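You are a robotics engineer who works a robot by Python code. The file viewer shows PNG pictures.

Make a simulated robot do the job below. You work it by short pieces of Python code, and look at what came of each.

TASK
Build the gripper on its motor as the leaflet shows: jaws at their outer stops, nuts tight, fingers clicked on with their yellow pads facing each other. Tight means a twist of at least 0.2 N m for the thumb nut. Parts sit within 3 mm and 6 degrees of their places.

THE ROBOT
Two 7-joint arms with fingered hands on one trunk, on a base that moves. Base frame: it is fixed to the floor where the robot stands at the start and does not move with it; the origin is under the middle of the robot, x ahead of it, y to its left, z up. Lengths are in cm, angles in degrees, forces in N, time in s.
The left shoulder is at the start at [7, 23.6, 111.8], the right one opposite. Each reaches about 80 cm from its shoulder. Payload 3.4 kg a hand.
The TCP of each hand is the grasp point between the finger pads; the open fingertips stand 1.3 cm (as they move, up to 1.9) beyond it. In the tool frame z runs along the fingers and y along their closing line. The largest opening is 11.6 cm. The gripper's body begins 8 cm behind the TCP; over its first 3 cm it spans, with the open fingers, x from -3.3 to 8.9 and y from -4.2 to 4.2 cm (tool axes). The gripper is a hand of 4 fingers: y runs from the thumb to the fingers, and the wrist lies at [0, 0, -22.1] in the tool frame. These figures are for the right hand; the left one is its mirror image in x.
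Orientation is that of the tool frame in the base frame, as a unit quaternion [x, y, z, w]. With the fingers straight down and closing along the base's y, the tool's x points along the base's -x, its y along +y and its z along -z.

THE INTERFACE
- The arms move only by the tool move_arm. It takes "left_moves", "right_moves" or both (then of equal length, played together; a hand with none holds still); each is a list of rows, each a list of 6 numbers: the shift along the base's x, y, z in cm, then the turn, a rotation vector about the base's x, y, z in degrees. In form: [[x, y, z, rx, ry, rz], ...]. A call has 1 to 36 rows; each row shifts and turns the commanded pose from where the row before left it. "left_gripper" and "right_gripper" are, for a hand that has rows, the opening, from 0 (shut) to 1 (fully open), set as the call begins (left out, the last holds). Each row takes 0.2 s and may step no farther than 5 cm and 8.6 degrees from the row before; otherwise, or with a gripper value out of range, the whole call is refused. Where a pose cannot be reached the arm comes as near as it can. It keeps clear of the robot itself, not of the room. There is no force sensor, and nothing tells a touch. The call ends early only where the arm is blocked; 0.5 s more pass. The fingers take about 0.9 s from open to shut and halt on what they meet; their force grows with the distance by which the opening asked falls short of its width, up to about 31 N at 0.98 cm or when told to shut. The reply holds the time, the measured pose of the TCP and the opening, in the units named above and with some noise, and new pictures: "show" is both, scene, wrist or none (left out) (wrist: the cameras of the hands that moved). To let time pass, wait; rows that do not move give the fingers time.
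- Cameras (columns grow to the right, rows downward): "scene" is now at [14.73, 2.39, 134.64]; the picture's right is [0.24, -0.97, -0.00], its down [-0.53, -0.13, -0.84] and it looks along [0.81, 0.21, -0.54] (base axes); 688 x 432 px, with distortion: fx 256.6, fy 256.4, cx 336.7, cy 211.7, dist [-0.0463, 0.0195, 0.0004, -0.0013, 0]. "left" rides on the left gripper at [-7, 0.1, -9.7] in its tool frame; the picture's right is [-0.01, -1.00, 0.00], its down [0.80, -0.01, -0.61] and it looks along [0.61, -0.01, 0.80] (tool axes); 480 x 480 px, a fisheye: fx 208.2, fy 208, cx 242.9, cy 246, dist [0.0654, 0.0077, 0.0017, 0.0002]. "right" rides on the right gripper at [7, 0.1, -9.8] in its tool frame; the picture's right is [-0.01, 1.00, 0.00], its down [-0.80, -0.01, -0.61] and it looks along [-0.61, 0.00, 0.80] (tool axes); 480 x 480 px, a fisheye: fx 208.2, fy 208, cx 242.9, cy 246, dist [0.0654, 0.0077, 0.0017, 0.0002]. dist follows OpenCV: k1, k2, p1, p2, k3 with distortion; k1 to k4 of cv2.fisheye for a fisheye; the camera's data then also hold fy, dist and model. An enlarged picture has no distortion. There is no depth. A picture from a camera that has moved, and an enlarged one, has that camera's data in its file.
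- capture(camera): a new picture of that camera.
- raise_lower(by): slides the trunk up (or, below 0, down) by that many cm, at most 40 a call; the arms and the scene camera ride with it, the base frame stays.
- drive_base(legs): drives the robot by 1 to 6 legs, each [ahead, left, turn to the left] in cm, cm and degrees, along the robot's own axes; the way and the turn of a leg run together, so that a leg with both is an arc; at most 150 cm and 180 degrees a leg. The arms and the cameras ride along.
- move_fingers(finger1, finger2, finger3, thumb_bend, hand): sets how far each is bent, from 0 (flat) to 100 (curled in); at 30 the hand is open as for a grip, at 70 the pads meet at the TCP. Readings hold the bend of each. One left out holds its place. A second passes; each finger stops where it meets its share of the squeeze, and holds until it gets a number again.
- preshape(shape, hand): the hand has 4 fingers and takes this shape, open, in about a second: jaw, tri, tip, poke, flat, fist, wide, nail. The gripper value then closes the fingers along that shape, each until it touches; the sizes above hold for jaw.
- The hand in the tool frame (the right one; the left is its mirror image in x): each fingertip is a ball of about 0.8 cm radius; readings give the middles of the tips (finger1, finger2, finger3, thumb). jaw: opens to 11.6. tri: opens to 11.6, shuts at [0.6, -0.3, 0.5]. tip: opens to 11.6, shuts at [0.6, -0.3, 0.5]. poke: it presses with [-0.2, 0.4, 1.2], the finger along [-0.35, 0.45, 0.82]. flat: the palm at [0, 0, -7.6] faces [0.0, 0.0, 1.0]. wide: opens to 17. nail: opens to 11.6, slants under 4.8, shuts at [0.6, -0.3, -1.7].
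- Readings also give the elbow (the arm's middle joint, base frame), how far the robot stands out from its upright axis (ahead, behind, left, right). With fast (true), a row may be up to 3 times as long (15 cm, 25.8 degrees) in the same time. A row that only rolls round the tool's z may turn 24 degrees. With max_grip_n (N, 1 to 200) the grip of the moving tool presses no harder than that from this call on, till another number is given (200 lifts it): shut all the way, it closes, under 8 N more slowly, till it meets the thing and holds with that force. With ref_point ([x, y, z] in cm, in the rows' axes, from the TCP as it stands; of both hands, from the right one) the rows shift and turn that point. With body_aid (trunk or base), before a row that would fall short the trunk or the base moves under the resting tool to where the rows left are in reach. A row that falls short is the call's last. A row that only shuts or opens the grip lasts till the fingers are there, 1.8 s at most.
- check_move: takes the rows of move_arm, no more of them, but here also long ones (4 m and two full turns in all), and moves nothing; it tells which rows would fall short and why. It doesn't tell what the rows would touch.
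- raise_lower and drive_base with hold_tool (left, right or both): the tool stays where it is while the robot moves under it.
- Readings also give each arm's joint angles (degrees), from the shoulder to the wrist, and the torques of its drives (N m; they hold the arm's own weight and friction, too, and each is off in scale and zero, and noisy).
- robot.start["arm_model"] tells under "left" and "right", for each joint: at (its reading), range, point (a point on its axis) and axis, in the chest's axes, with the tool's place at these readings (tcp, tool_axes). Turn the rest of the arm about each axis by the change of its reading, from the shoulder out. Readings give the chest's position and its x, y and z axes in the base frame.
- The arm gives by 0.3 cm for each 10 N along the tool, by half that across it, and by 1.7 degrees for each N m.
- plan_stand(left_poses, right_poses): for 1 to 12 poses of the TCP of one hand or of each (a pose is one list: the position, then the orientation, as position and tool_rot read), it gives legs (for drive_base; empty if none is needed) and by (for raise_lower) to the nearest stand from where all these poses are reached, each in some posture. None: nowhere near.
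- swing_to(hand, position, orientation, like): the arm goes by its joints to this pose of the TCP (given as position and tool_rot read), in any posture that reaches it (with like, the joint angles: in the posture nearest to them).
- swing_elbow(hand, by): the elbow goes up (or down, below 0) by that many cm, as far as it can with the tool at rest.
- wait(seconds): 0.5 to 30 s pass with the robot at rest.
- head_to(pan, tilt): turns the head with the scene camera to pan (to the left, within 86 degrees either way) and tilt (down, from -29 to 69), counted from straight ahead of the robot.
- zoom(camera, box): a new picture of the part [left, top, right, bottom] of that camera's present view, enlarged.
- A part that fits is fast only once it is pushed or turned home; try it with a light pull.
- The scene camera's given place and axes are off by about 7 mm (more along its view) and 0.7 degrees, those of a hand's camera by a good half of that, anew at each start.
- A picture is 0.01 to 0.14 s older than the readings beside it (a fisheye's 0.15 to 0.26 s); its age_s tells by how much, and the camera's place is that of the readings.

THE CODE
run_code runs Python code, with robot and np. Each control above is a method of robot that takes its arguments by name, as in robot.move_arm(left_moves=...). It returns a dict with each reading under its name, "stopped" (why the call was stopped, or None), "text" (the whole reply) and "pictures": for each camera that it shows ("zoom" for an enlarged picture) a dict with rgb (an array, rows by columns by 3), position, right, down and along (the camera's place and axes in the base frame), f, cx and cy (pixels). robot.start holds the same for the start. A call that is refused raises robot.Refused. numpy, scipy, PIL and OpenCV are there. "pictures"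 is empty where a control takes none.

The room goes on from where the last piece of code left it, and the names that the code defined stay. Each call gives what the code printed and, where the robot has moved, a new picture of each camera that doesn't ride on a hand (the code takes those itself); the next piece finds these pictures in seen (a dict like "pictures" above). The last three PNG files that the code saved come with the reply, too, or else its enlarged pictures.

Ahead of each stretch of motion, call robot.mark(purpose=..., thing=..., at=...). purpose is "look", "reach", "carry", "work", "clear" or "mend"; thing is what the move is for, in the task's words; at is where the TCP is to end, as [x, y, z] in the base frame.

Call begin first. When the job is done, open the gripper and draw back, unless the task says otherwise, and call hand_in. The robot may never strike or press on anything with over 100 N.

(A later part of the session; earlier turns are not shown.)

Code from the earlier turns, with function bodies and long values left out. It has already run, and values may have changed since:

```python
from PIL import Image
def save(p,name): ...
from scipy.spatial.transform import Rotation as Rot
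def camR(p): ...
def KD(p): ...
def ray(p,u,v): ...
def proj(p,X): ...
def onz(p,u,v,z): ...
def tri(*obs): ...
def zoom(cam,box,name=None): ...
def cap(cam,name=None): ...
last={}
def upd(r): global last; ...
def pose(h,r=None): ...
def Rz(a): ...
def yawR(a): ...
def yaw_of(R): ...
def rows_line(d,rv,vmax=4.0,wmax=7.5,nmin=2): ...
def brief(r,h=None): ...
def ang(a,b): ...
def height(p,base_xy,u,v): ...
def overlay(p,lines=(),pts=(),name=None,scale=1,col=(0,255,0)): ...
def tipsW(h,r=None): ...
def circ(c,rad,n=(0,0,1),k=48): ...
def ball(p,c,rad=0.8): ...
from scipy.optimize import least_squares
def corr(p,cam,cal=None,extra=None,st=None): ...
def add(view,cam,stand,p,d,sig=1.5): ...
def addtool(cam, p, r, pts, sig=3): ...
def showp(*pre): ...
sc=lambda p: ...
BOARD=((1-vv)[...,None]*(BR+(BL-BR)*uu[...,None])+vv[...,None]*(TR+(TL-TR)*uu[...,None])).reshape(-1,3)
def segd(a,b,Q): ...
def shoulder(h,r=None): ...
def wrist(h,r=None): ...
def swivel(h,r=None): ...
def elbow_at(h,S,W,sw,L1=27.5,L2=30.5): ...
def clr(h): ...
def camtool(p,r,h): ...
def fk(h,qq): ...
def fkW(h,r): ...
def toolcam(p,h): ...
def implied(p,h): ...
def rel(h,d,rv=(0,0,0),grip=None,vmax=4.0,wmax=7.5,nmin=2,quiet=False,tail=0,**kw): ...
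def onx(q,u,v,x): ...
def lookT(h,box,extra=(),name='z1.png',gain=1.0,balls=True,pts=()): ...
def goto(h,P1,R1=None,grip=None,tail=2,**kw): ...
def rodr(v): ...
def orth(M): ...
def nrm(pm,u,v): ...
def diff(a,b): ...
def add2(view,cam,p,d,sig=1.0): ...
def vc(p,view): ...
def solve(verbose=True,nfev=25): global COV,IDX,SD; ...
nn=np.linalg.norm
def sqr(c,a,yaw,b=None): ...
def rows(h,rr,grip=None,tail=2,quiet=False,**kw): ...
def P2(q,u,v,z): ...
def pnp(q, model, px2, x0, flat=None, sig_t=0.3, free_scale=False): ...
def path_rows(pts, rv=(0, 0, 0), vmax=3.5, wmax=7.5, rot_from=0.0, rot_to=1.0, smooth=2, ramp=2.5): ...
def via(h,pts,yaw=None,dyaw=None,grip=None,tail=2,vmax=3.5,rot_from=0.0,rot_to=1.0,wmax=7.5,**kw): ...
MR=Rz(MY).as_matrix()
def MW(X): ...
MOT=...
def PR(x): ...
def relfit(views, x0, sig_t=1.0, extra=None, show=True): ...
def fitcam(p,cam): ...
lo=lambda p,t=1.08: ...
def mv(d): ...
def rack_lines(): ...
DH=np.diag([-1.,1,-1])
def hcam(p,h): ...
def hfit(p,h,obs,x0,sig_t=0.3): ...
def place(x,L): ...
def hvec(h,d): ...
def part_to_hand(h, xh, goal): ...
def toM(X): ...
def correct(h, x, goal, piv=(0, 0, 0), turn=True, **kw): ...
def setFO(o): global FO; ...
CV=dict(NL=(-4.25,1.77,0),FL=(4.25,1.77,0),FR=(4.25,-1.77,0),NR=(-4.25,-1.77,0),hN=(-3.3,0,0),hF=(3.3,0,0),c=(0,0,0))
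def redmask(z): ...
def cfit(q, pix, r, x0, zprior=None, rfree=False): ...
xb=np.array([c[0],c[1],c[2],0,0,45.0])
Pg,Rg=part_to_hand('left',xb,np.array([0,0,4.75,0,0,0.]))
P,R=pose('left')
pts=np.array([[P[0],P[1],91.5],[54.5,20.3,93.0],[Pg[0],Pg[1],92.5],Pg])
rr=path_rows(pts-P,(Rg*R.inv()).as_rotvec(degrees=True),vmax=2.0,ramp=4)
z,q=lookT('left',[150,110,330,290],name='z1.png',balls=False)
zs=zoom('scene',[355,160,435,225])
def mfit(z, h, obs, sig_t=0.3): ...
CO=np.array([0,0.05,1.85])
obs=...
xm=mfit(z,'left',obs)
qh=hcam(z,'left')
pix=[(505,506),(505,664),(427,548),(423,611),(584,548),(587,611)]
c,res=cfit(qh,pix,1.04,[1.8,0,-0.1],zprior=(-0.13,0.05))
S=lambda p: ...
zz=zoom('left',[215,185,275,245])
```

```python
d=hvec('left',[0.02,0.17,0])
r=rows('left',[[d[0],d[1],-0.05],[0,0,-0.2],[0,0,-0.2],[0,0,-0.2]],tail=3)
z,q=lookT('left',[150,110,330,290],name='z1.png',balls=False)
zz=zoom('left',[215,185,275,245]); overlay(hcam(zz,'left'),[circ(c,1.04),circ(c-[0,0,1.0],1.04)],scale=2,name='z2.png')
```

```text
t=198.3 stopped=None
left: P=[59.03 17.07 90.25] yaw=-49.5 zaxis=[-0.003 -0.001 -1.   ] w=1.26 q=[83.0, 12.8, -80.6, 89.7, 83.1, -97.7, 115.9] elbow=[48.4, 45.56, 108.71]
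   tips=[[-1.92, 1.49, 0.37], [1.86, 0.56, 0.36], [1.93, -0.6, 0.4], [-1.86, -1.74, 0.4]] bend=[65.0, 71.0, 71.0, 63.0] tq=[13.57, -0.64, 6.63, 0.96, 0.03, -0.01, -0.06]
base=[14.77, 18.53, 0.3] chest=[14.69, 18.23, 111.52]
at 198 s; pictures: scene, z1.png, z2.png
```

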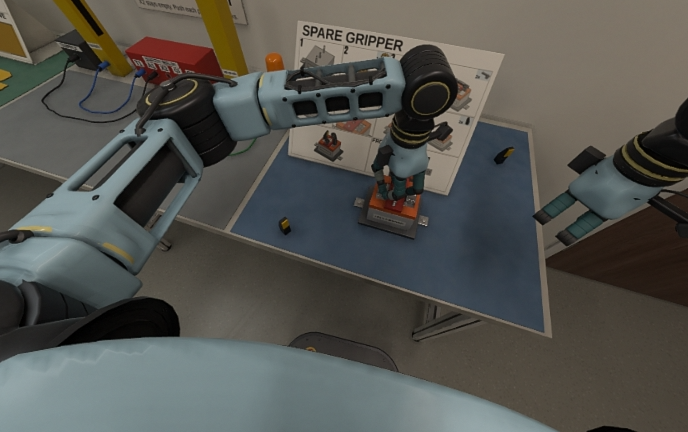

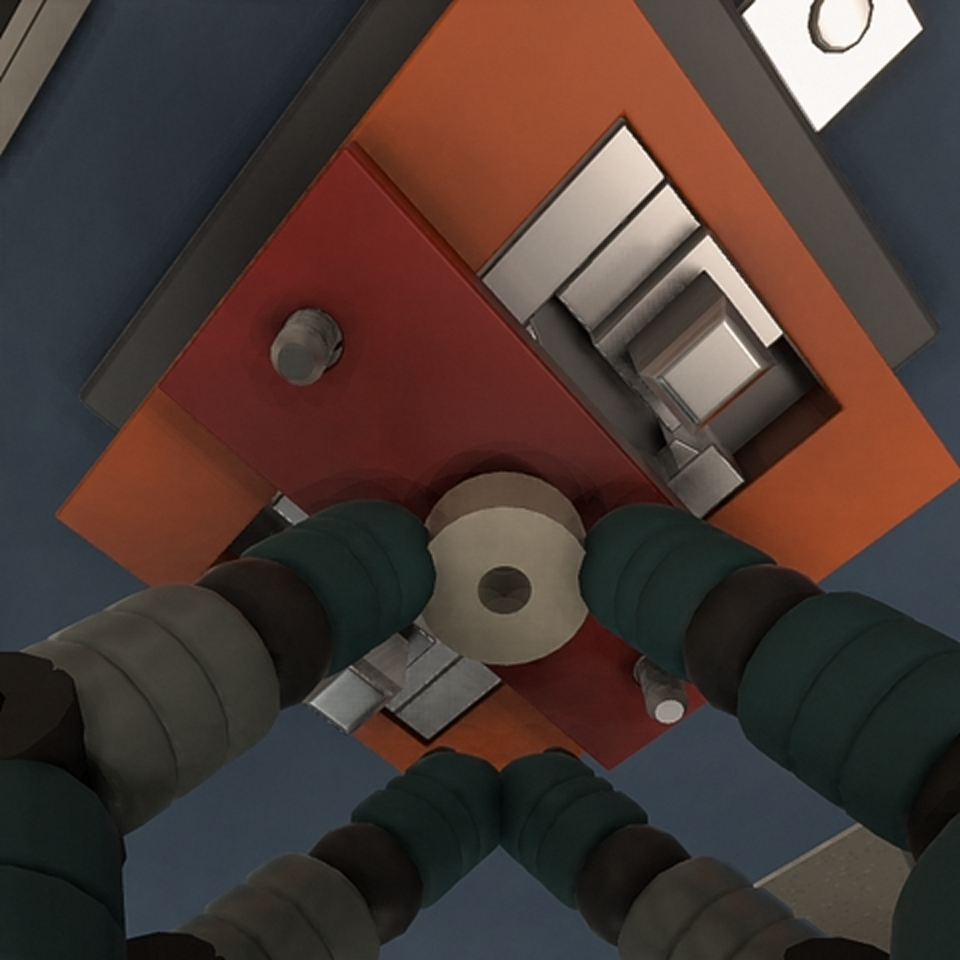

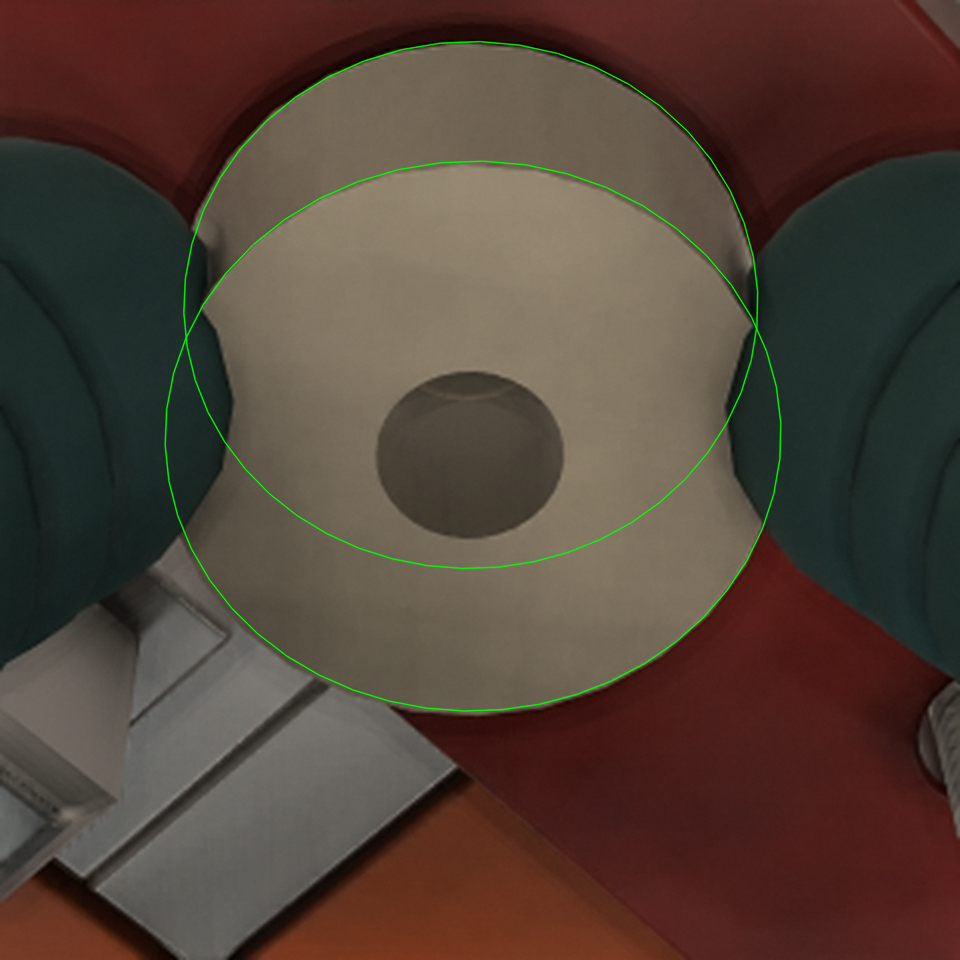

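```python
obs=[('studF',(295,359)),('studN',(669,711)),('fFL',(55,516)),('wFR',(625,114)),('wNR',(843,410)),('wNL',(428,745)),('cFR',(346,147)),('cFL',(158,385)),('cNL',(610,770))]
xm=mfit(z,'left',obs)
print('bush top in motor axes',PR(xm).T@(c-xm[:3]))
```

```text
expected [ 1.737 -0.192 -4.199  0.068 -0.147 45.042]
pose [ 1.744 -0.071 -3.942 -0.07  -0.147 44.89 ] +- [0.013 0.01  0.026 0.22  0.225 0.118] rms 0.95
res [[1, 1], [4, 2], [2, 1], [-2, 3], [-1, 1], [-1, 1], [-1, -4], [0, -1], [-1, -3]]
bush top in motor axes [0.008 0.053 3.742]
at 198 s; pictures: none, as the robot has not moved
```

```python
r=rows('left',[[0,0,-0.2],[0,0,-0.25],[0,0,-0.25],[0,0,-0.2]],tail=3)
z,q=lookT('left',[150,110,330,290],name='z1.png',balls=False)
zz=zoom('left',[215,185,275,245]); overlay(hcam(zz,'left'),[circ(c,1.04),circ(c-[0,0,1.0],1.04)],scale=2,name='z2.png')
```

```text
t=199.8 stopped=None
left: P=[59.03 17.14 89.35] yaw=-49.5 zaxis=[-0.003 -0.003 -1.   ] w=1.31 q=[82.1, 13.1, -81.1, 90.0, 82.3, -96.8, 115.8] elbow=[48.44, 45.69, 108.16]
   tips=[[-1.92, 1.49, 0.37], [1.86, 0.56, 0.36], [1.93, -0.6, 0.4], [-1.86, -1.74, 0.4]] bend=[65.0, 71.0, 71.0, 63.0] tq=[12.3, -0.27, 5.86, 0.76, 0.15, -0.16, -0.09]
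base=[14.77, 18.53, 0.3] chest=[14.67, 18.23, 111.52]
at 200 s; pictures: scene, z1.png, z2.png
```

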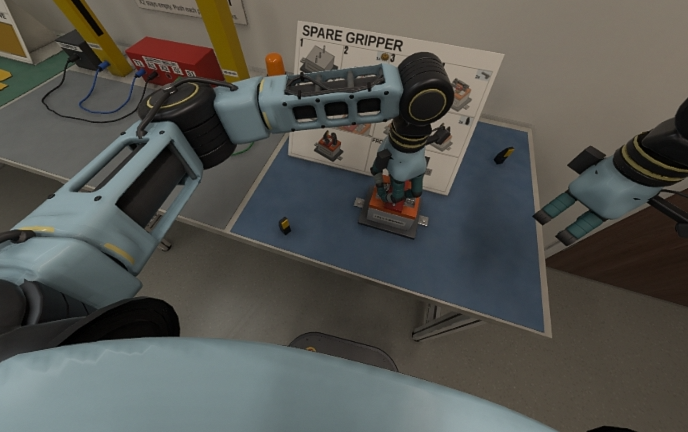

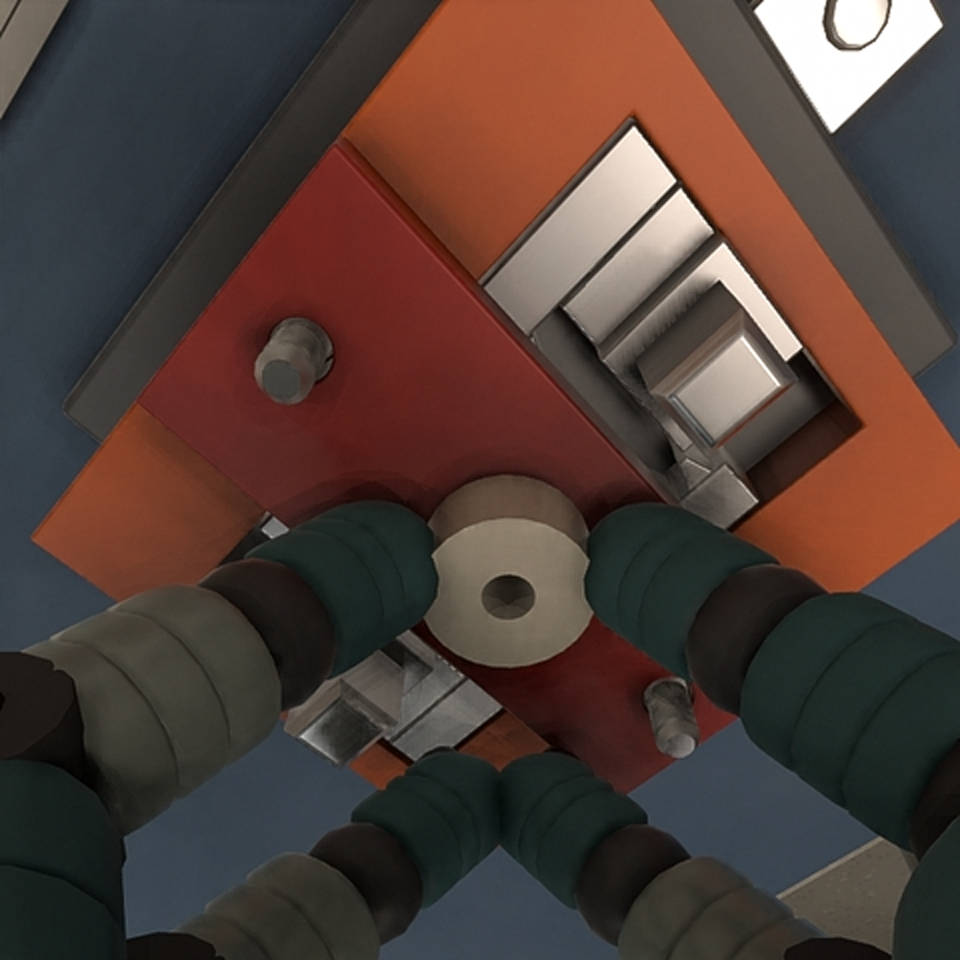

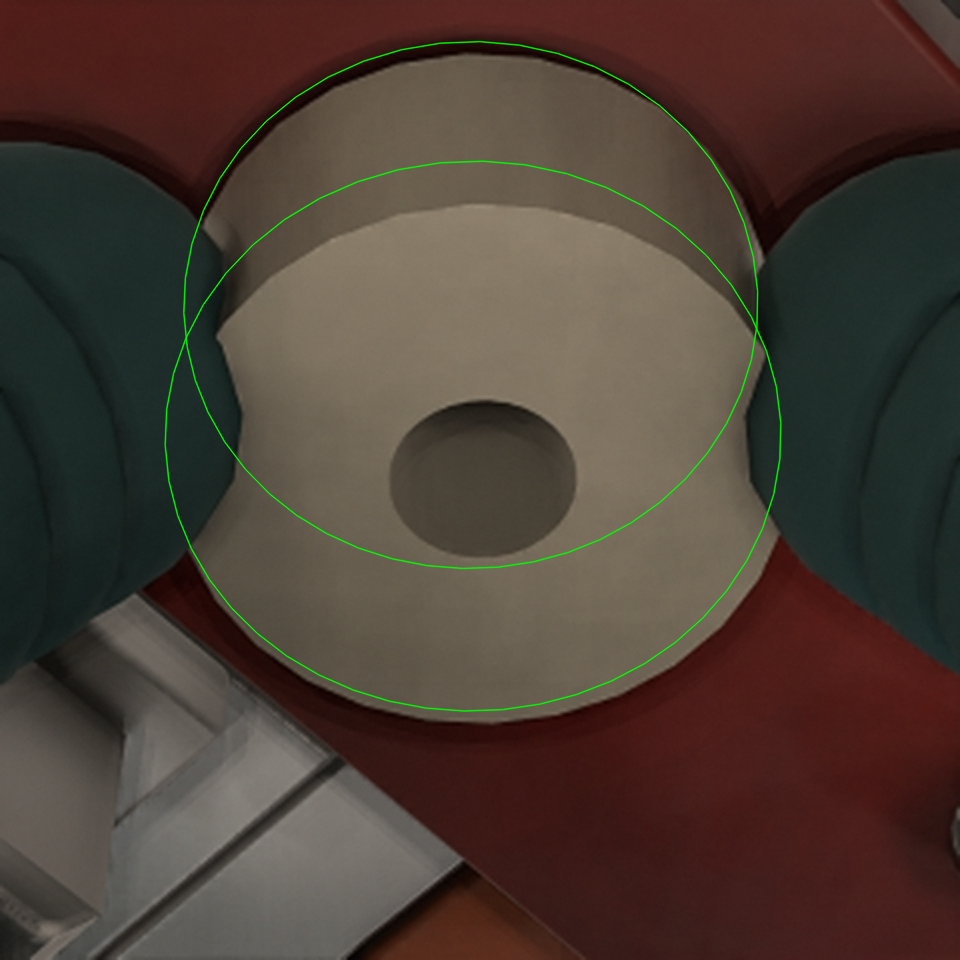

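```python
obs=[('studF',(281,379)),('studN',(681,746)),('fFL',(31,539)),('wFR',(633,116)),('wNR',(864,426)),('cFR',(338,143)),('cFL',(136,403))]
xm=mfit(z,'left',obs)
def cylfit(q,edges,x0,prior=None):
    # edges: (radius, depth below top, [(u,v) 2x px]); pose x,y,z,rx,ry of the top centre
    def f(x):
        Rm=Rot.from_rotvec([x[3],x[4],0],degrees=True).as_matrix(); n=Rm[:,2]; e=[]
        for r_,t,pix in edges:
            c0=x[:3]-t*n
            for u,v in pix:
                o,d=ray(q,u/2-.25,v/2-.25); X=o+d*((c0-o)@n)/(d@n); e.append((nn(X-c0)-r_)/0.005)
        if prior: e+=list(prior(x))
        return e
    s=least_squares(f,x0); return s.x,np.round(s.fun,1)
q2=hcam(zz,'left')
E=[(1.04,0,[(482,204),(482,722),(217,337),(766,356),(187,550),(779,533),(300,678),(660,678)]),(0.31,0,[(389,478),(577,478),(483,400),(483,557)]),(1.04,1.0,[(482,53),(203,226),(765,258),(300,110),(660,108)])]
xb2,res=cylfit(q2,E,[1.7,0,-0.2,0,0]); print(xb2,res)
print('bush top in motor axes',PR(xm).T@(xb2[:3]-xm[:3]))
```

```text
expected [ 1.786 -0.233 -3.301  0.175 -0.187 45.042]
pose [ 1.802 -0.071 -3.106  0.147 -0.304 44.814] +- [0.013 0.011 0.026 0.229 0.239 0.128] rms 0.78
res [[2, -1], [2, 0], [0, 0], [1, 0], [-1, 2], [-4, 1], [0, -2]]
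[ 1.662 -0.066 -0.07   0.475 -5.308] [-0.1 -2.  -1.6 -0.5  1.  -1.3  1.1  1.8  1.   1.2  1.8  0.2  0.4  0.5  0.8 -0.9 -0.3]
bush top in motor axes [-0.079  0.109  3.035]
at 200 s; pictures: none, as the robot has not moved
```

```python
robot.mark(purpose='work',thing='white bush',at=[59.1,17.0,89.15])
d=hvec('left',[0.14,0.0,0])
r=rows('left',[[d[0],d[1],0],[0,0,-0.1],[0,0,-0.1]],tail=3)
z,q=lookT('left',[150,110,330,290],name='z1.png',balls=False)
zz=zoom('left',[215,185,275,245]); overlay(hcam(zz,'left'),[circ(c,1.04),circ(c-[0,0,1.0],1.04)],scale=2,name='z2.png')
```

```text
t=201.1 stopped=None
left: P=[59.07 17.12 89.32] yaw=-49.5 zaxis=[-0.003 -0.005 -1.   ] w=1.37 q=[82.0, 13.0, -81.1, 89.7, 82.2, -96.6, 115.6] elbow=[48.44, 45.69, 108.16]
   tips=[[-1.92, 1.49, 0.37], [1.86, 0.56, 0.36], [1.93, -0.6, 0.4], [-1.79, -1.69, 0.43]] bend=[66.0, 71.0, 71.0, 63.0] tq=[11.06, 0.02, 4.81, 0.25, -0.1, 0.05, -0.03]
base=[14.77, 18.54, 0.3] chest=[14.72, 18.27, 111.64]
at 201 s; pictures: scene, z1.png, z2.png
```

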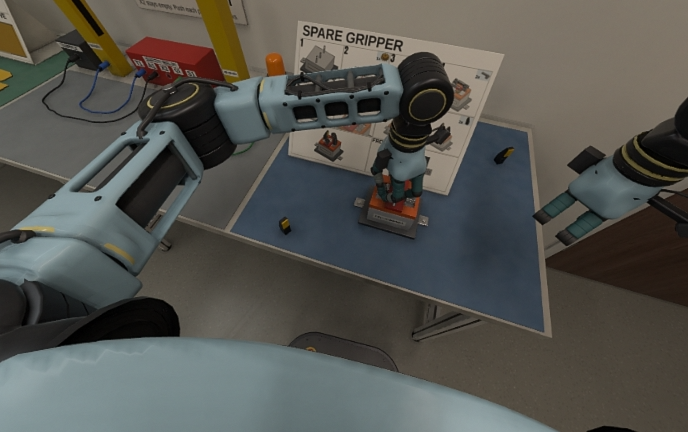

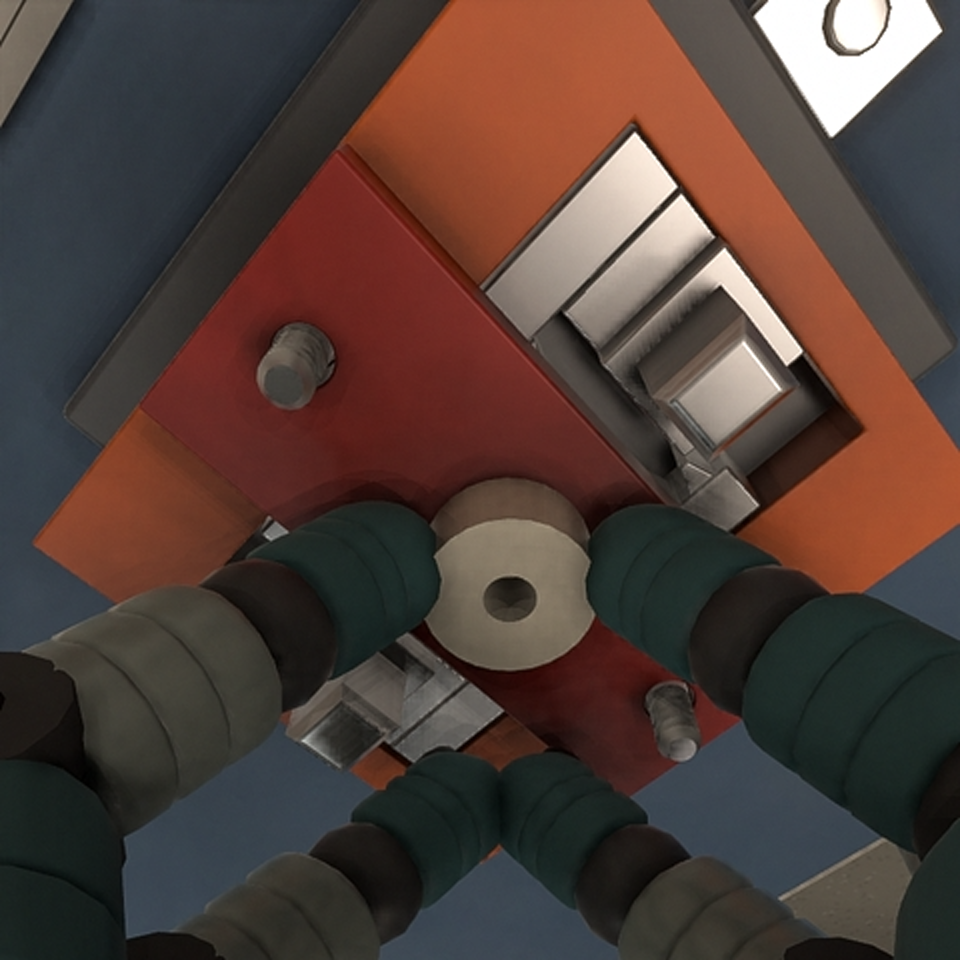

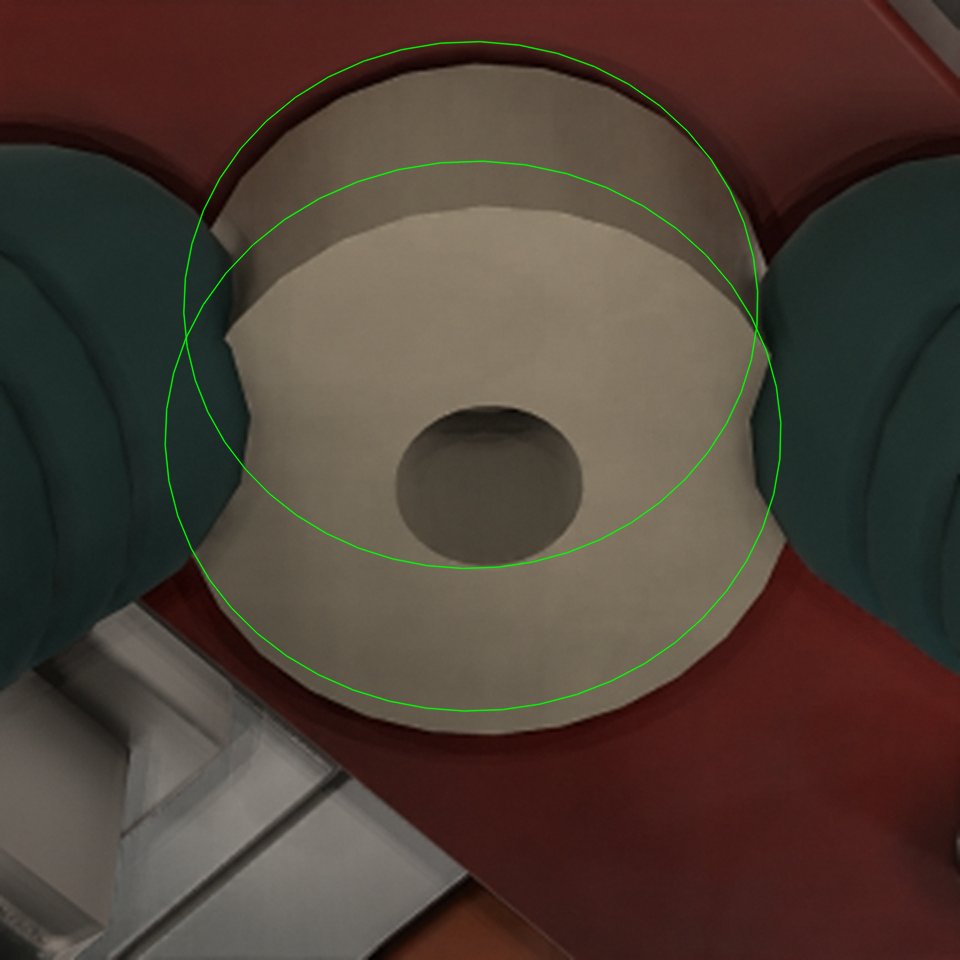

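```python
robot.mark(purpose='clear',thing='white bush',at=[59.1,17.1,91.5])
r=rows('left',[[0,0,0.25],[0,0,0.05],[0,0,0]],grip=3.1/11.6,tail=0,quiet=True)
r=rows('left',[[0,0,0.6],[0,0,0.8],[0,0,0.6]],tail=3)
z,q=lookT('left',[150,110,330,290],name='z1.png',balls=False)
zz=zoom('left',[215,165,275,225]); overlay(hcam(zz,'left'),[],scale=2,name='z2.png')
```

```text
t=203.7 stopped=None
left: P=[59.16 17.04 91.3 ] yaw=-49.5 zaxis=[-0.003 -0.001 -1.   ] w=3.04 q=[83.2, 12.8, -79.9, 89.6, 83.3, -98.4, 115.7] elbow=[48.44, 45.63, 109.71]
   tips=[[-1.87, 2.21, 0.53], [1.87, 2.32, 0.59], [1.94, -2.3, 0.53], [-1.72, -2.29, 0.54]] bend=[59.0, 59.0, 59.0, 60.0] tq=[13.12, -0.62, 6.5, 0.54, 0.03, 0.01, -0.08]
base=[14.77, 18.53, 0.3] chest=[14.83, 18.23, 112.08]
at 204 s; pictures: scene, z1.png, z2.png
```

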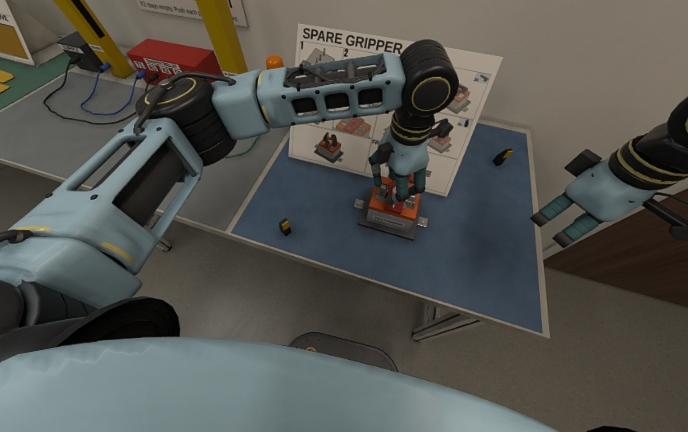

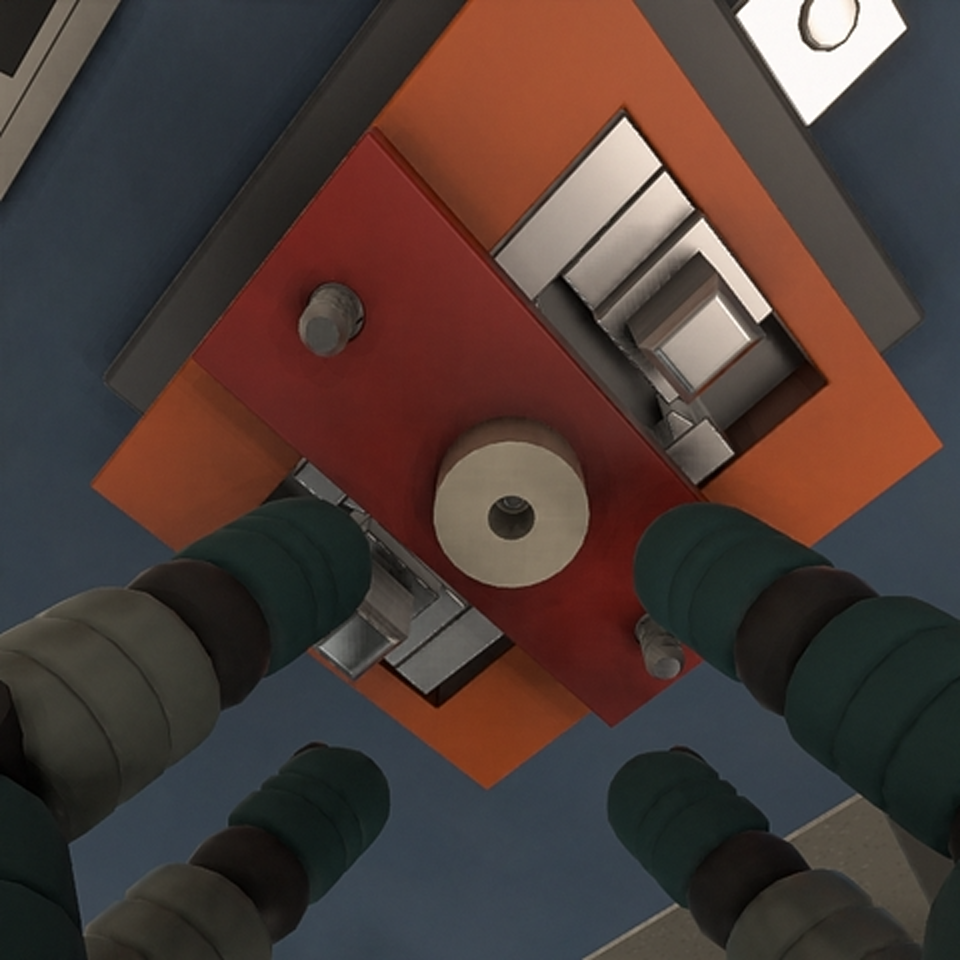

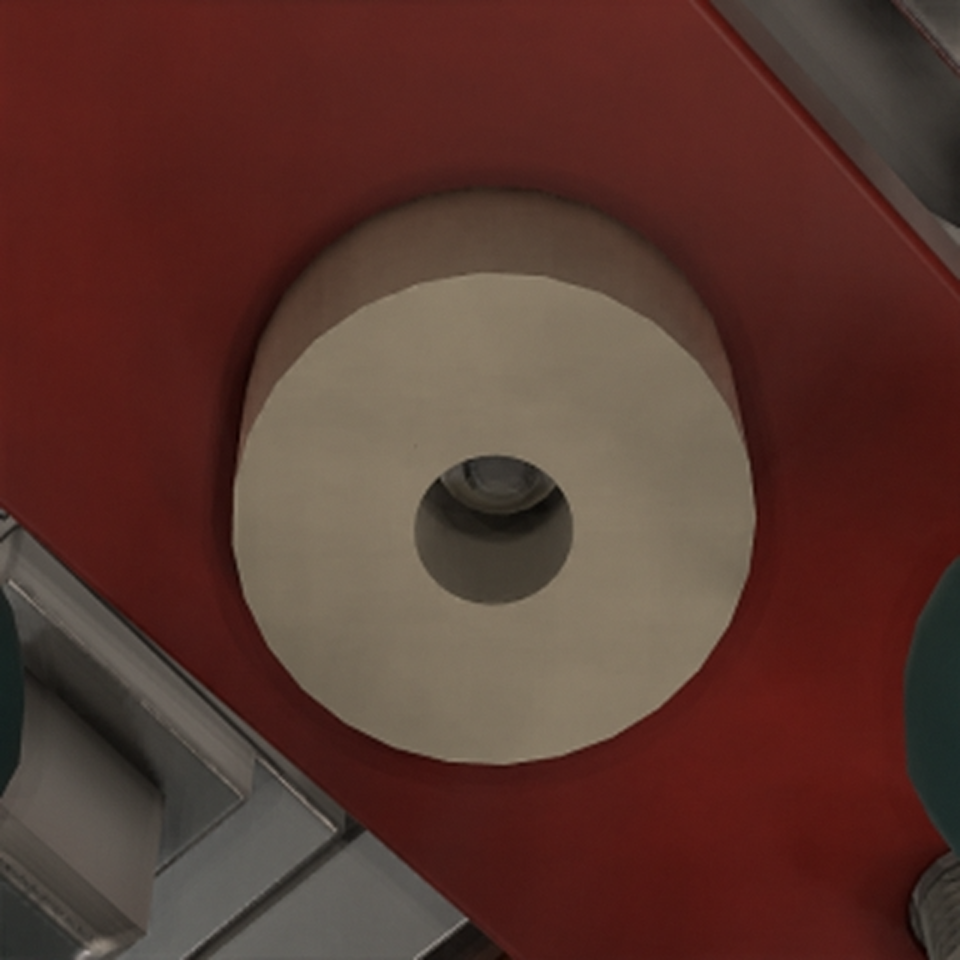

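```python
obs=[('studF',(322,334)),('studN',(664,666)),('fFL',(91,486)),('fNR',(943,447)),('fNL',(488,790)),('wFR',(625,105)),('wNR',(829,383)),('wNL',(438,708)),('cFR',(368,131)),('cFL',(191,355)),('cNL',(612,727))]
xm=mfit(z,'left',obs)
q2=hcam(zz,'left')
E=[(1.04,0,[(494,272),(494,765),(232,520),(756,520),(310,346),(672,340),(317,703),(672,702)]),(0.32,0,[(414,530),(574,530),(494,455),(494,604)]),(1.04,1.0,[(494,188),(330,245),(660,245)])]
xb2,res=cylfit(q2,E,[1.7,0,-2.2,0,0]); print(xb2,res)
print('bush top in motor axes',PR(xm).T@(xb2[:3]-xm[:3]))
```

```text
expected [ 1.631 -0.268 -5.249  0.068 -0.147 45.042]
pose [ 1.771 -0.193 -5.031 -0.042 -0.128 44.924] +- [0.013 0.009 0.026 0.207 0.224 0.107] rms 0.86
res [[0, -2], [6, 2], [0, -1], [0, 0], [-1, -1], [-1, 2], [0, 0], [-1, 0], [-1, 0], [0, 1], [-2, -1]]
[ 1.73  -0.13  -2.122 -0.912  0.231] [ 0.7 -0.7  0.1 -0.1 -0.8 -1.1  1.1  1.5 -0.6 -0.2  0.  -2.  -1.8  1.2  0.9]
bush top in motor axes [0.022 0.071 2.909]
at 204 s; pictures: none, as the robot has not moved
```

```python
print(BOARD)
for h in ('left','right'):
    print(h,shoulder(h),last[h+'_elbow'],wrist(h),nn(shoulder(h)-last[h+'_elbow']),nn(wrist(h)-last[h+'_elbow']),swivel(h))
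print(last['trunk travel left (down, up)'],last['stands out'])
am=robot.start['arm_model']; print(am['right'])
```

```text
[[ 68.049   2.536  80.2  ]
 [ 68.11    3.559  80.2  ]
 [ 68.171   4.582  80.2  ]
 ...
 [ 84.907  40.99  106.698]
 [ 84.963  41.994 106.706]
 [ 85.019  42.997 106.713]]
left [ 21.28   41.889 112.09 ] [48.44, 45.63, 109.71] [ 59.219  17.062 113.4  ] 27.519571450204673 30.756259623490262 -9.38777570931319
right [ 21.7    -5.311 112.034] [33.23, -30.28, 111.73] [ 54.145  -8.985 117.79 ] 27.504487891322025 30.456721828600863 -6.733013407375522
[-62.5, 31.5] [51.6, 26.3, 33.0, 55.7]
{'at': [80.6, 38.09, -58.72, 90.86, 82.07, -115.28, -41.11], 'range': [[-66.0, 170.0], [-23.0, 147.0], [-147.0, 147.0], [2.0, 144.0], [-164.0, 164.0], [-115.0, 115.0], [-172.0, 172.0]], 'point': [[6.66, -16.94, 0.03], [6.66, -23.63, 0.02], [13.03, -28.7, -1.01], [29.64, -38.58, -2.2], [37.64, -33.7, 1.63], [49.86, -19.63, 10.5], [49.89, -19.63, 5.0]], 'axis': [[0.0, -1.0, -0.0002], [-0.1604, 0.0002, -0.9871], [0.7768, -0.6169, -0.1264], [-0.1791, -0.4088, 0.8949], [0.592, 0.6817, 0.4299], [0.7535, -0.6574, 0.0046], [0.0056, -0.0006, -1.0]], 'slides': [False, False, False, False, False, False, False], 'tcp': [49.98, -19.64, -11.64], 'tool_axes': [[-1.0, -0.0001, -0.0056], [-0.0001, 1.0, -0.0006], [0.0056, -0.0006, -1.0]]}
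at 204 s; pictures: none, as the robot has not moved
```

```python
N1=np.array([95.6,11.3,82.3]); N2=np.array([93.2,28.1,82.3])
for h,N in (('right',N1),('left',N2)):
    print(h)
    for bx in (44,46,48):
        for dz in (12,16,20,24,28):
            S=np.array([bx+6.66,18.5+(23.6 if h=='left' else -23.6),111.9+dz]); W=N+[0,0,22.1]
            out=[]
            for sw in (0,30,50,70,90):
                E=elbow_at(h,S,W,sw); out.append(round(min(segd(E,W,BOARD),segd(S,E,BOARD)),1))
            print(bx,dz,'d',round(nn(W-S),1),out)
```

```text
right
44 12 d 51.7 [np.float64(4.6), np.float64(7.2), np.float64(8.1), np.float64(8.4), np.float64(8.2)]
44 16 d 53.3 [np.float64(5.1), np.float64(7.4), np.float64(8.2), np.float64(8.4), np.float64(8.2)]
44 20 d 55.2 [np.float64(5.7), np.float64(7.3), np.float64(7.9), np.float64(8.2), np.float64(8.0)]
44 24 d 57.3 [np.float64(6.0), np.float64(6.7), np.float64(7.1), np.float64(7.2), np.float64(7.1)]
44 28 d 59.6 [np.float64(6.2), np.float64(6.2), np.float64(6.2), np.float64(6.2), np.float64(6.2)]
46 12 d 49.9 [np.float64(5.5), np.float64(8.1), np.float64(8.9), np.float64(9.1), np.float64(8.8)]
46 16 d 51.6 [np.float64(5.8), np.float64(8.3), np.float64(9.0), np.float64(9.2), np.float64(8.9)]
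46 20 d 53.6 [np.float64(6.3), np.float64(8.3), np.float64(8.9), np.float64(9.1), np.float64(8.9)]
46 24 d 55.7 [np.float64(6.6), np.float64(8.0), np.float64(8.5), np.float64(8.6), np.float64(8.5)]
46 28 d 58.1 [np.float64(6.4), np.float64(6.4), np.float64(6.4), np.float64(6.4), np.float64(6.4)]
48 12 d 48.2 [np.float64(6.3), np.float64(8.9), np.float64(9.6), np.float64(9.8), np.float64(9.4)]
48 16 d 50.0 [np.float64(6.5), np.float64(9.1), np.float64(9.8), np.float64(9.9), np.float64(9.6)]
48 20 d 52.0 [np.float64(6.9), np.float64(9.1), np.float64(9.7), np.float64(9.8), np.float64(9.6)]
48 24 d 54.2 [np.float64(7.2), np.float64(8.9), np.float64(9.4), np.float64(9.6), np.float64(9.3)]
48 28 d 56.6 [np.float64(7.4), np.float64(8.3), np.float64(8.7), np.float64(8.8), np.float64(8.7)]
left
44 12 d 48.8 [np.float64(2.3), np.float64(5.0), np.float64(5.9), np.float64(6.2), np.float64(6.1)]
44 16 d 50.6 [np.float64(3.0), np.float64(5.2), np.float64(6.0), np.float64(6.3), np.float64(6.3)]
44 20 d 52.6 [np.float64(3.5), np.float64(5.3), np.float64(6.0), np.float64(6.3), np.float64(6.2)]
44 24 d 54.8 [np.float64(4.0), np.float64(5.3), np.float64(5.8), np.float64(6.1), np.float64(6.0)]
44 28 d 57.1 [np.float64(4.2), np.float64(4.9), np.float64(5.2), np.float64(5.3), np.float64(5.3)]
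46 12 d 47.1 [np.float64(2.7), np.float64(5.5), np.float64(6.4), np.float64(6.7), np.float64(6.6)]
46 16 d 48.9 [np.float64(3.3), np.float64(5.8), np.float64(6.6), np.float64(6.8), np.float64(6.7)]
46 20 d 50.9 [np.float64(3.9), np.float64(5.9), np.float64(6.6), np.float64(6.8), np.float64(6.8)]
46 24 d 53.2 [np.float64(4.3), np.float64(5.9), np.float64(6.5), np.float64(6.7), np.float64(6.6)]
46 28 d 55.7 [np.float64(4.6), np.float64(5.7), np.float64(6.1), np.float64(6.3), np.float64(6.2)]
48 12 d 45.4 [np.float64(3.0), np.float64(6.1), np.float64(6.9), np.float64(7.1), np.float64(7.0)]
48 16 d 47.3 [np.float64(3.7), np.float64(6.3), np.float64(7.0), np.float64(7.3), np.float64(7.1)]
48 20 d 49.4 [np.float64(4.3), np.float64(6.4), np.float64(7.1), np.float64(7.3), np.float64(7.2)]
48 24 d 51.7 [np.float64(4.7), np.float64(6.4), np.float64(7.0), np.float64(7.2), np.float64(7.1)]
48 28 d 54.2 [np.float64(5.0), np.float64(6.3), np.float64(6.7), np.float64(6.9), np.float64(6.9)]
at 204 s; pictures: none, as the robot has not moved
```

```python
def both(lr,rr,tail=2,lg=None,rg=None,**kw):
    n=max(len(lr),len(rr)); f=lambda a:[list(map(float,list(x)+[0]*(6-len(x)))) for x in a]+[[0]*6]*(n-len(a)+tail)
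    a=dict(left_moves=f(lr),right_moves=f(rr))
    if lg is not None: a['left_gripper']=float(lg)
    if rg is not None: a['right_gripper']=float(rg)
    r=upd(robot.move_arm(**a,**kw)); brief(r,'left'); brief(r,'right')
    if r['stopped']: print(r['text'])
    return r
def plan(h,pts,yaw=None,dyaw=None,**kw):
    P,R=pose(h)
    if dyaw is None: dyaw=0 if yaw is None else (yaw-yaw_of(R)+180)%360-180
    return path_rows(np.array(pts,float)-P,[0,0,dyaw],**kw)
robot.mark(purpose='reach',thing='thumb nuts',at=[96.2,13.1,82.5])
r=upd(robot.preshape(shape='jaw',hand='right'))
lr=plan('left',[[59.3,18,94.5],[63.0,29.4,95.5]],yaw=-135,vmax=2.0,rot_from=0.05)
rr=plan('right',[[64.0,11.5,95.5]],yaw=70,vmax=1.8)
print(len(lr),len(rr)); print(robot.check_move(left_moves=lr+[[0]*6]*max(0,len(rr)-len(lr)),right_moves=rr+[[0]*6]*max(0,len(lr)-len(rr)))['text'][:300])
r=both(lr,rr,tail=0,lg=4.3/11.6,rg=4.3/11.6,max_grip_n=20)
r=upd(robot.raise_lower(by=17)); brief(r,'left'); brief(r,'right'); print(last['stands out'])
```

```text
14 15
every row is in reach
left fingertips at the last pose, as now bent (base frame): [[63.2, 26.5, 95.1], [65.9, 29.2, 95.1], [62.7, 32.4, 95.1], [60.1, 29.8, 95.1]]
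right fingertips at the last pose, as now bent (base frame): [[57.3, 12.1, 95.2], [58.6, 15.6, 95.2], [70.8, 11.2, 95.3], [69.5, 7.6, 95.
t=208.3 stopped=None
left: P=[62.91 29.28 95.69] yaw=-135.0 zaxis=[-0.003 -0.003 -1.   ] w=4.2 q=[86.9, 31.2, -75.6, 93.9, 88.3, -102.8, 16.8] elbow=[46.21, 53.94, 111.25]
   tips=[[-1.9, 2.85, 0.5], [1.94, 2.89, 0.5], [1.89, -2.88, 0.45], [-1.85, -2.82, 0.5]] bend=[55.0, 55.0, 55.0, 56.0] tq=[13.64, -0.58, 6.74, 0.31, 0.06, -0.09, 0.02]
base=[14.77, 18.53, 0.3] chest=[14.87, 18.39, 111.83]
t=208.3 stopped=None
right: P=[64.03 11.46 95.8 ] yaw=70.0 zaxis=[ 0.003 -0.008 -1.   ] w=4.27 q=[88.5, 24.4, -77.2, 88.0, 87.7, -102.4, -96.5] elbow=[47.86, -13.45, 111.98]
   tips=[[1.85, 3.07, 0.52], [-1.93, 3.03, 0.51], [-1.9, -2.91, 0.5], [1.94, -2.98, 0.45]] bend=[55.0, 55.0, 55.0, 55.0] tq=[12.59, 0.5, 6.18, 0.83, -0.01, 0.01, 0.1]
base=[14.77, 18.53, 0.3] chest=[14.87, 18.39, 111.83]
t=210.8 stopped=None
left: P=[ 63.1   29.3  112.54] yaw=-134.8 zaxis=[-0.004 -0.002 -1.   ] w=4.2 q=[88.4, 31.3, -77.1, 93.7, 89.5, -102.0, 16.7] elbow=[45.95, 54.24, 128.74]
   tips=[[-1.9, 2.85, 0.5], [1.94, 2.89, 0.5], [1.89, -2.88, 0.45], [-1.85, -2.82, 0.5]] bend=[55.0, 55.0, 55.0, 56.0] tq=[13.96, -0.23, 7.01, 0.41, 0.13, -0.17, 0.0]
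base=[14.77, 18.53, 0.3] chest=[15.03, 18.5, 128.48]
t=210.8 stopped=None
right: P=[ 64.29  11.45 112.64] yaw=70.0 zaxis=[ 0.003 -0.008 -1.   ] w=4.27 q=[89.2, 24.7, -77.9, 88.0, 88.3, -102.0, -96.5] elbow=[48.02, -13.96, 129.03]
   tips=[[1.85, 3.07, 0.52], [-1.93, 3.03, 0.51], [-1.9, -2.91, 0.5], [1.94, -2.98, 0.45]] bend=[55.0, 55.0, 55.0, 55.0] tq=[12.72, 0.19, 6.04, 0.67, 0.09, -0.09, 0.22]
base=[14.77, 18.53, 0.3] chest=[15.03, 18.5, 128.48]
[56.4, 26.3, 42.4, 39.3]
at 211 s; pictures: scene
```

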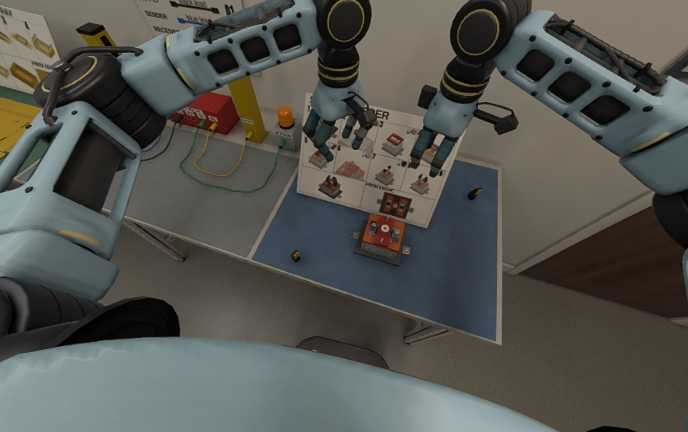

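```python
r=upd(robot.drive_base(legs=[[31,0,0]])); brief(r,'left'); brief(r,'right'); print(r['stopped'])
pl=cap('left'); pr=cap('right')
for p,h,N,nm in ((pl,'left',N2,'z1.png'),(pr,'right',N1,'z2.png')):
    overlay(corr(p,h),[circ(N,1.4),np.array([[105,0,80],[105,45,80]])],name=nm,scale=2)
```

```text
t=213.2 stopped=None
left: P=[ 93.91  29.49 112.49] yaw=-135.0 zaxis=[-0.004 -0.002 -1.   ] w=4.2 q=[88.4, 31.5, -77.0, 94.3, 89.6, -102.1, 17.1] elbow=[77.07, 54.38, 128.3]
   tips=[[-1.9, 2.85, 0.5], [1.94, 2.89, 0.5], [1.89, -2.88, 0.45], [-1.85, -2.82, 0.5]] bend=[55.0, 55.0, 55.0, 56.0] tq=[13.75, 0.14, 6.88, 0.48, 0.09, -0.1, -0.07]
base=[45.1, 18.77, 0.2] chest=[46.19, 18.63, 128.54]
t=213.2 stopped=None
right: P=[ 95.01  11.67 112.65] yaw=70.0 zaxis=[ 0.    -0.007 -1.   ] w=4.27 q=[89.3, 24.9, -77.8, 88.7, 88.5, -102.1, -96.1] elbow=[78.29, -13.68, 128.83]
   tips=[[1.85, 3.07, 0.52], [-1.93, 3.03, 0.51], [-1.9, -2.91, 0.5], [1.94, -2.98, 0.45]] bend=[55.0, 55.0, 55.0, 55.0] tq=[12.12, 0.55, 5.9, 0.99, 0.06, -0.05, 0.17]
base=[45.1, 18.77, 0.2] chest=[46.19, 18.63, 128.54]
None
at 213 s; pictures: scene, z1.png, z2.png
```

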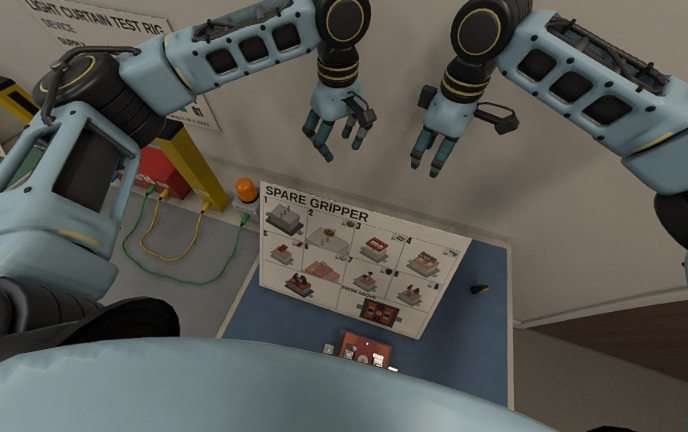

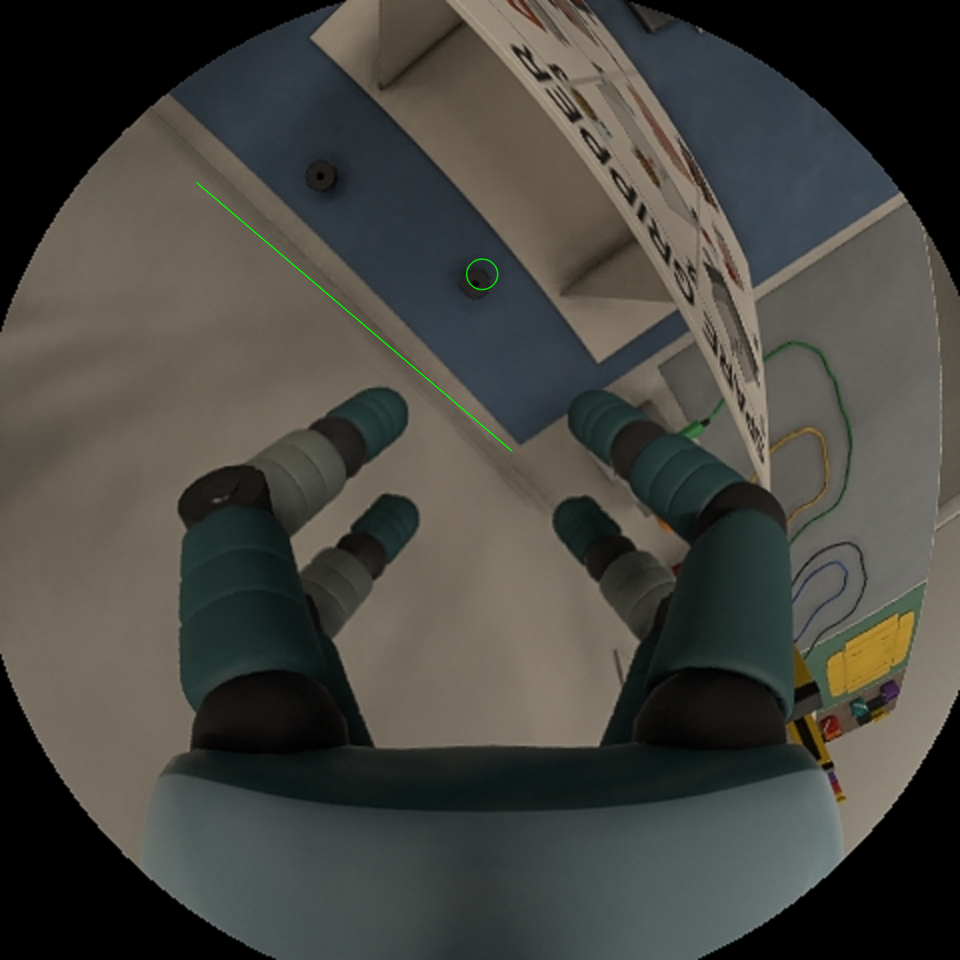

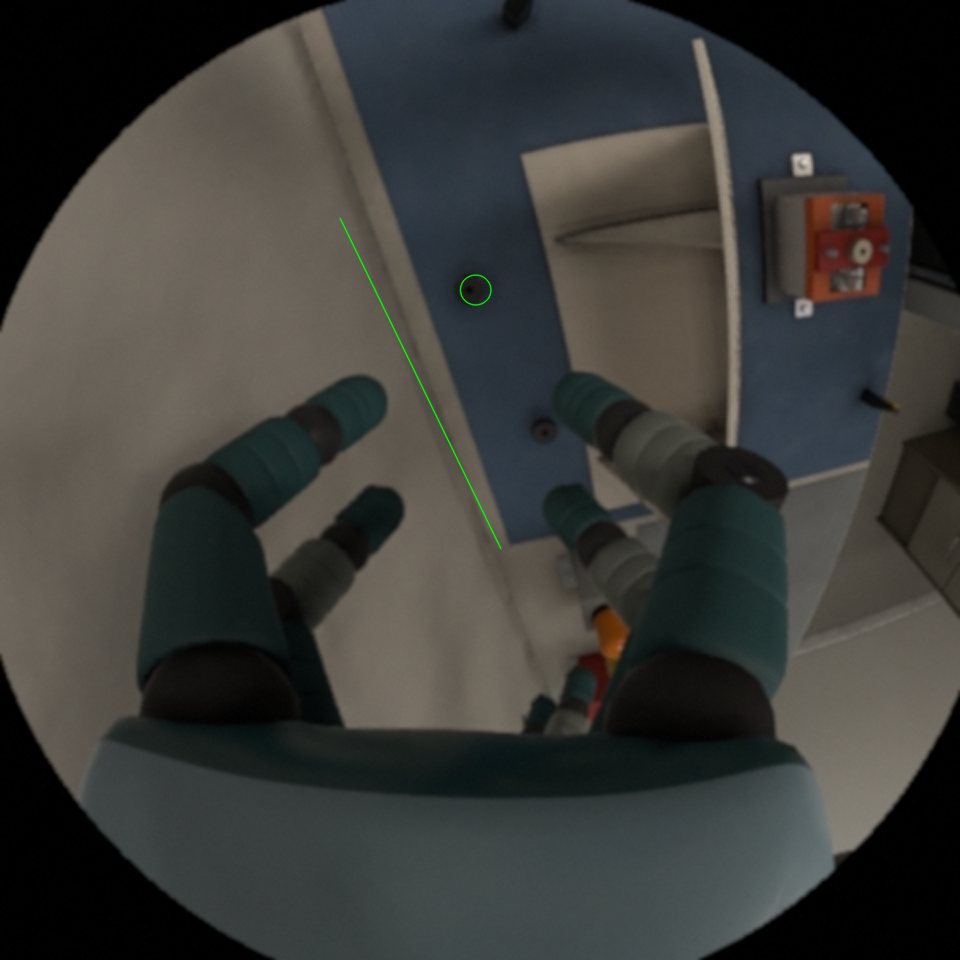

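```python
pl=cap('left'); pr=cap('right'); ql=corr(pl,'left'); qr=corr(pr,'right')
za=zoom('left',[140,68,180,108]); zb=zoom('left',[217,122,257,162]); zc=zoom('right',[215,125,255,165]); zd=zoom('right',[252,195,292,235])
im=np.vstack([np.hstack([za['rgb'],zb['rgb']]),np.hstack([zc['rgb'],zd['rgb']])]); Image.fromarray(np.clip(im*2.0,0,255).astype(np.uint8)).save('z1.png')
zw=zoom('right',[150,60,290,200]); qw=corr(zw,'right')
im=overlay(qw,[np.array([[x,y,80] for y in (0,10,20,30)]) for x in (100,102,104,106)],scale=2); Image.fromarray(np.clip(im*1.5,0,255).astype(np.uint8)).save('z2.png')
for nm,uv in (('mat edge',(325,5)),('mat edge',(430,315)),('mat corner',(510,543)),('table edge',(300,30)),('table edge',(415,330)),('foot',(521,154)),('rib',(556,240))): print(nm,P2(qr,*uv,80))
for nm,uv in (('mat edge',(170,95)),('mat corner',(521,444)),('foot',(310,37)),('foot',(598,362)),('rib',(381,90)),('rib',(561,294))): print(nm,P2(ql,*uv,80))
```

```text
mat edge [ 98.03  -18.813  80.   ]
mat edge [100.909  12.361  80.   ]
mat corner [103.406  44.49   80.   ]
table edge [100.944 -17.842  80.   ]
table edge [102.959  13.208  80.   ]
foot [87.447  1.138 80.   ]
rib [86.94   9.656 80.   ]
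mat edge [99.675 -7.787 80.   ]
mat corner [103.599  45.122  80.   ]
foot [87.702  1.277 80.   ]
foot [90.823 43.241 80.   ]
rib [87.414  9.802 80.   ]
rib [89.153 35.037 80.   ]
at 213 s; pictures: z1.png, z2.png
```

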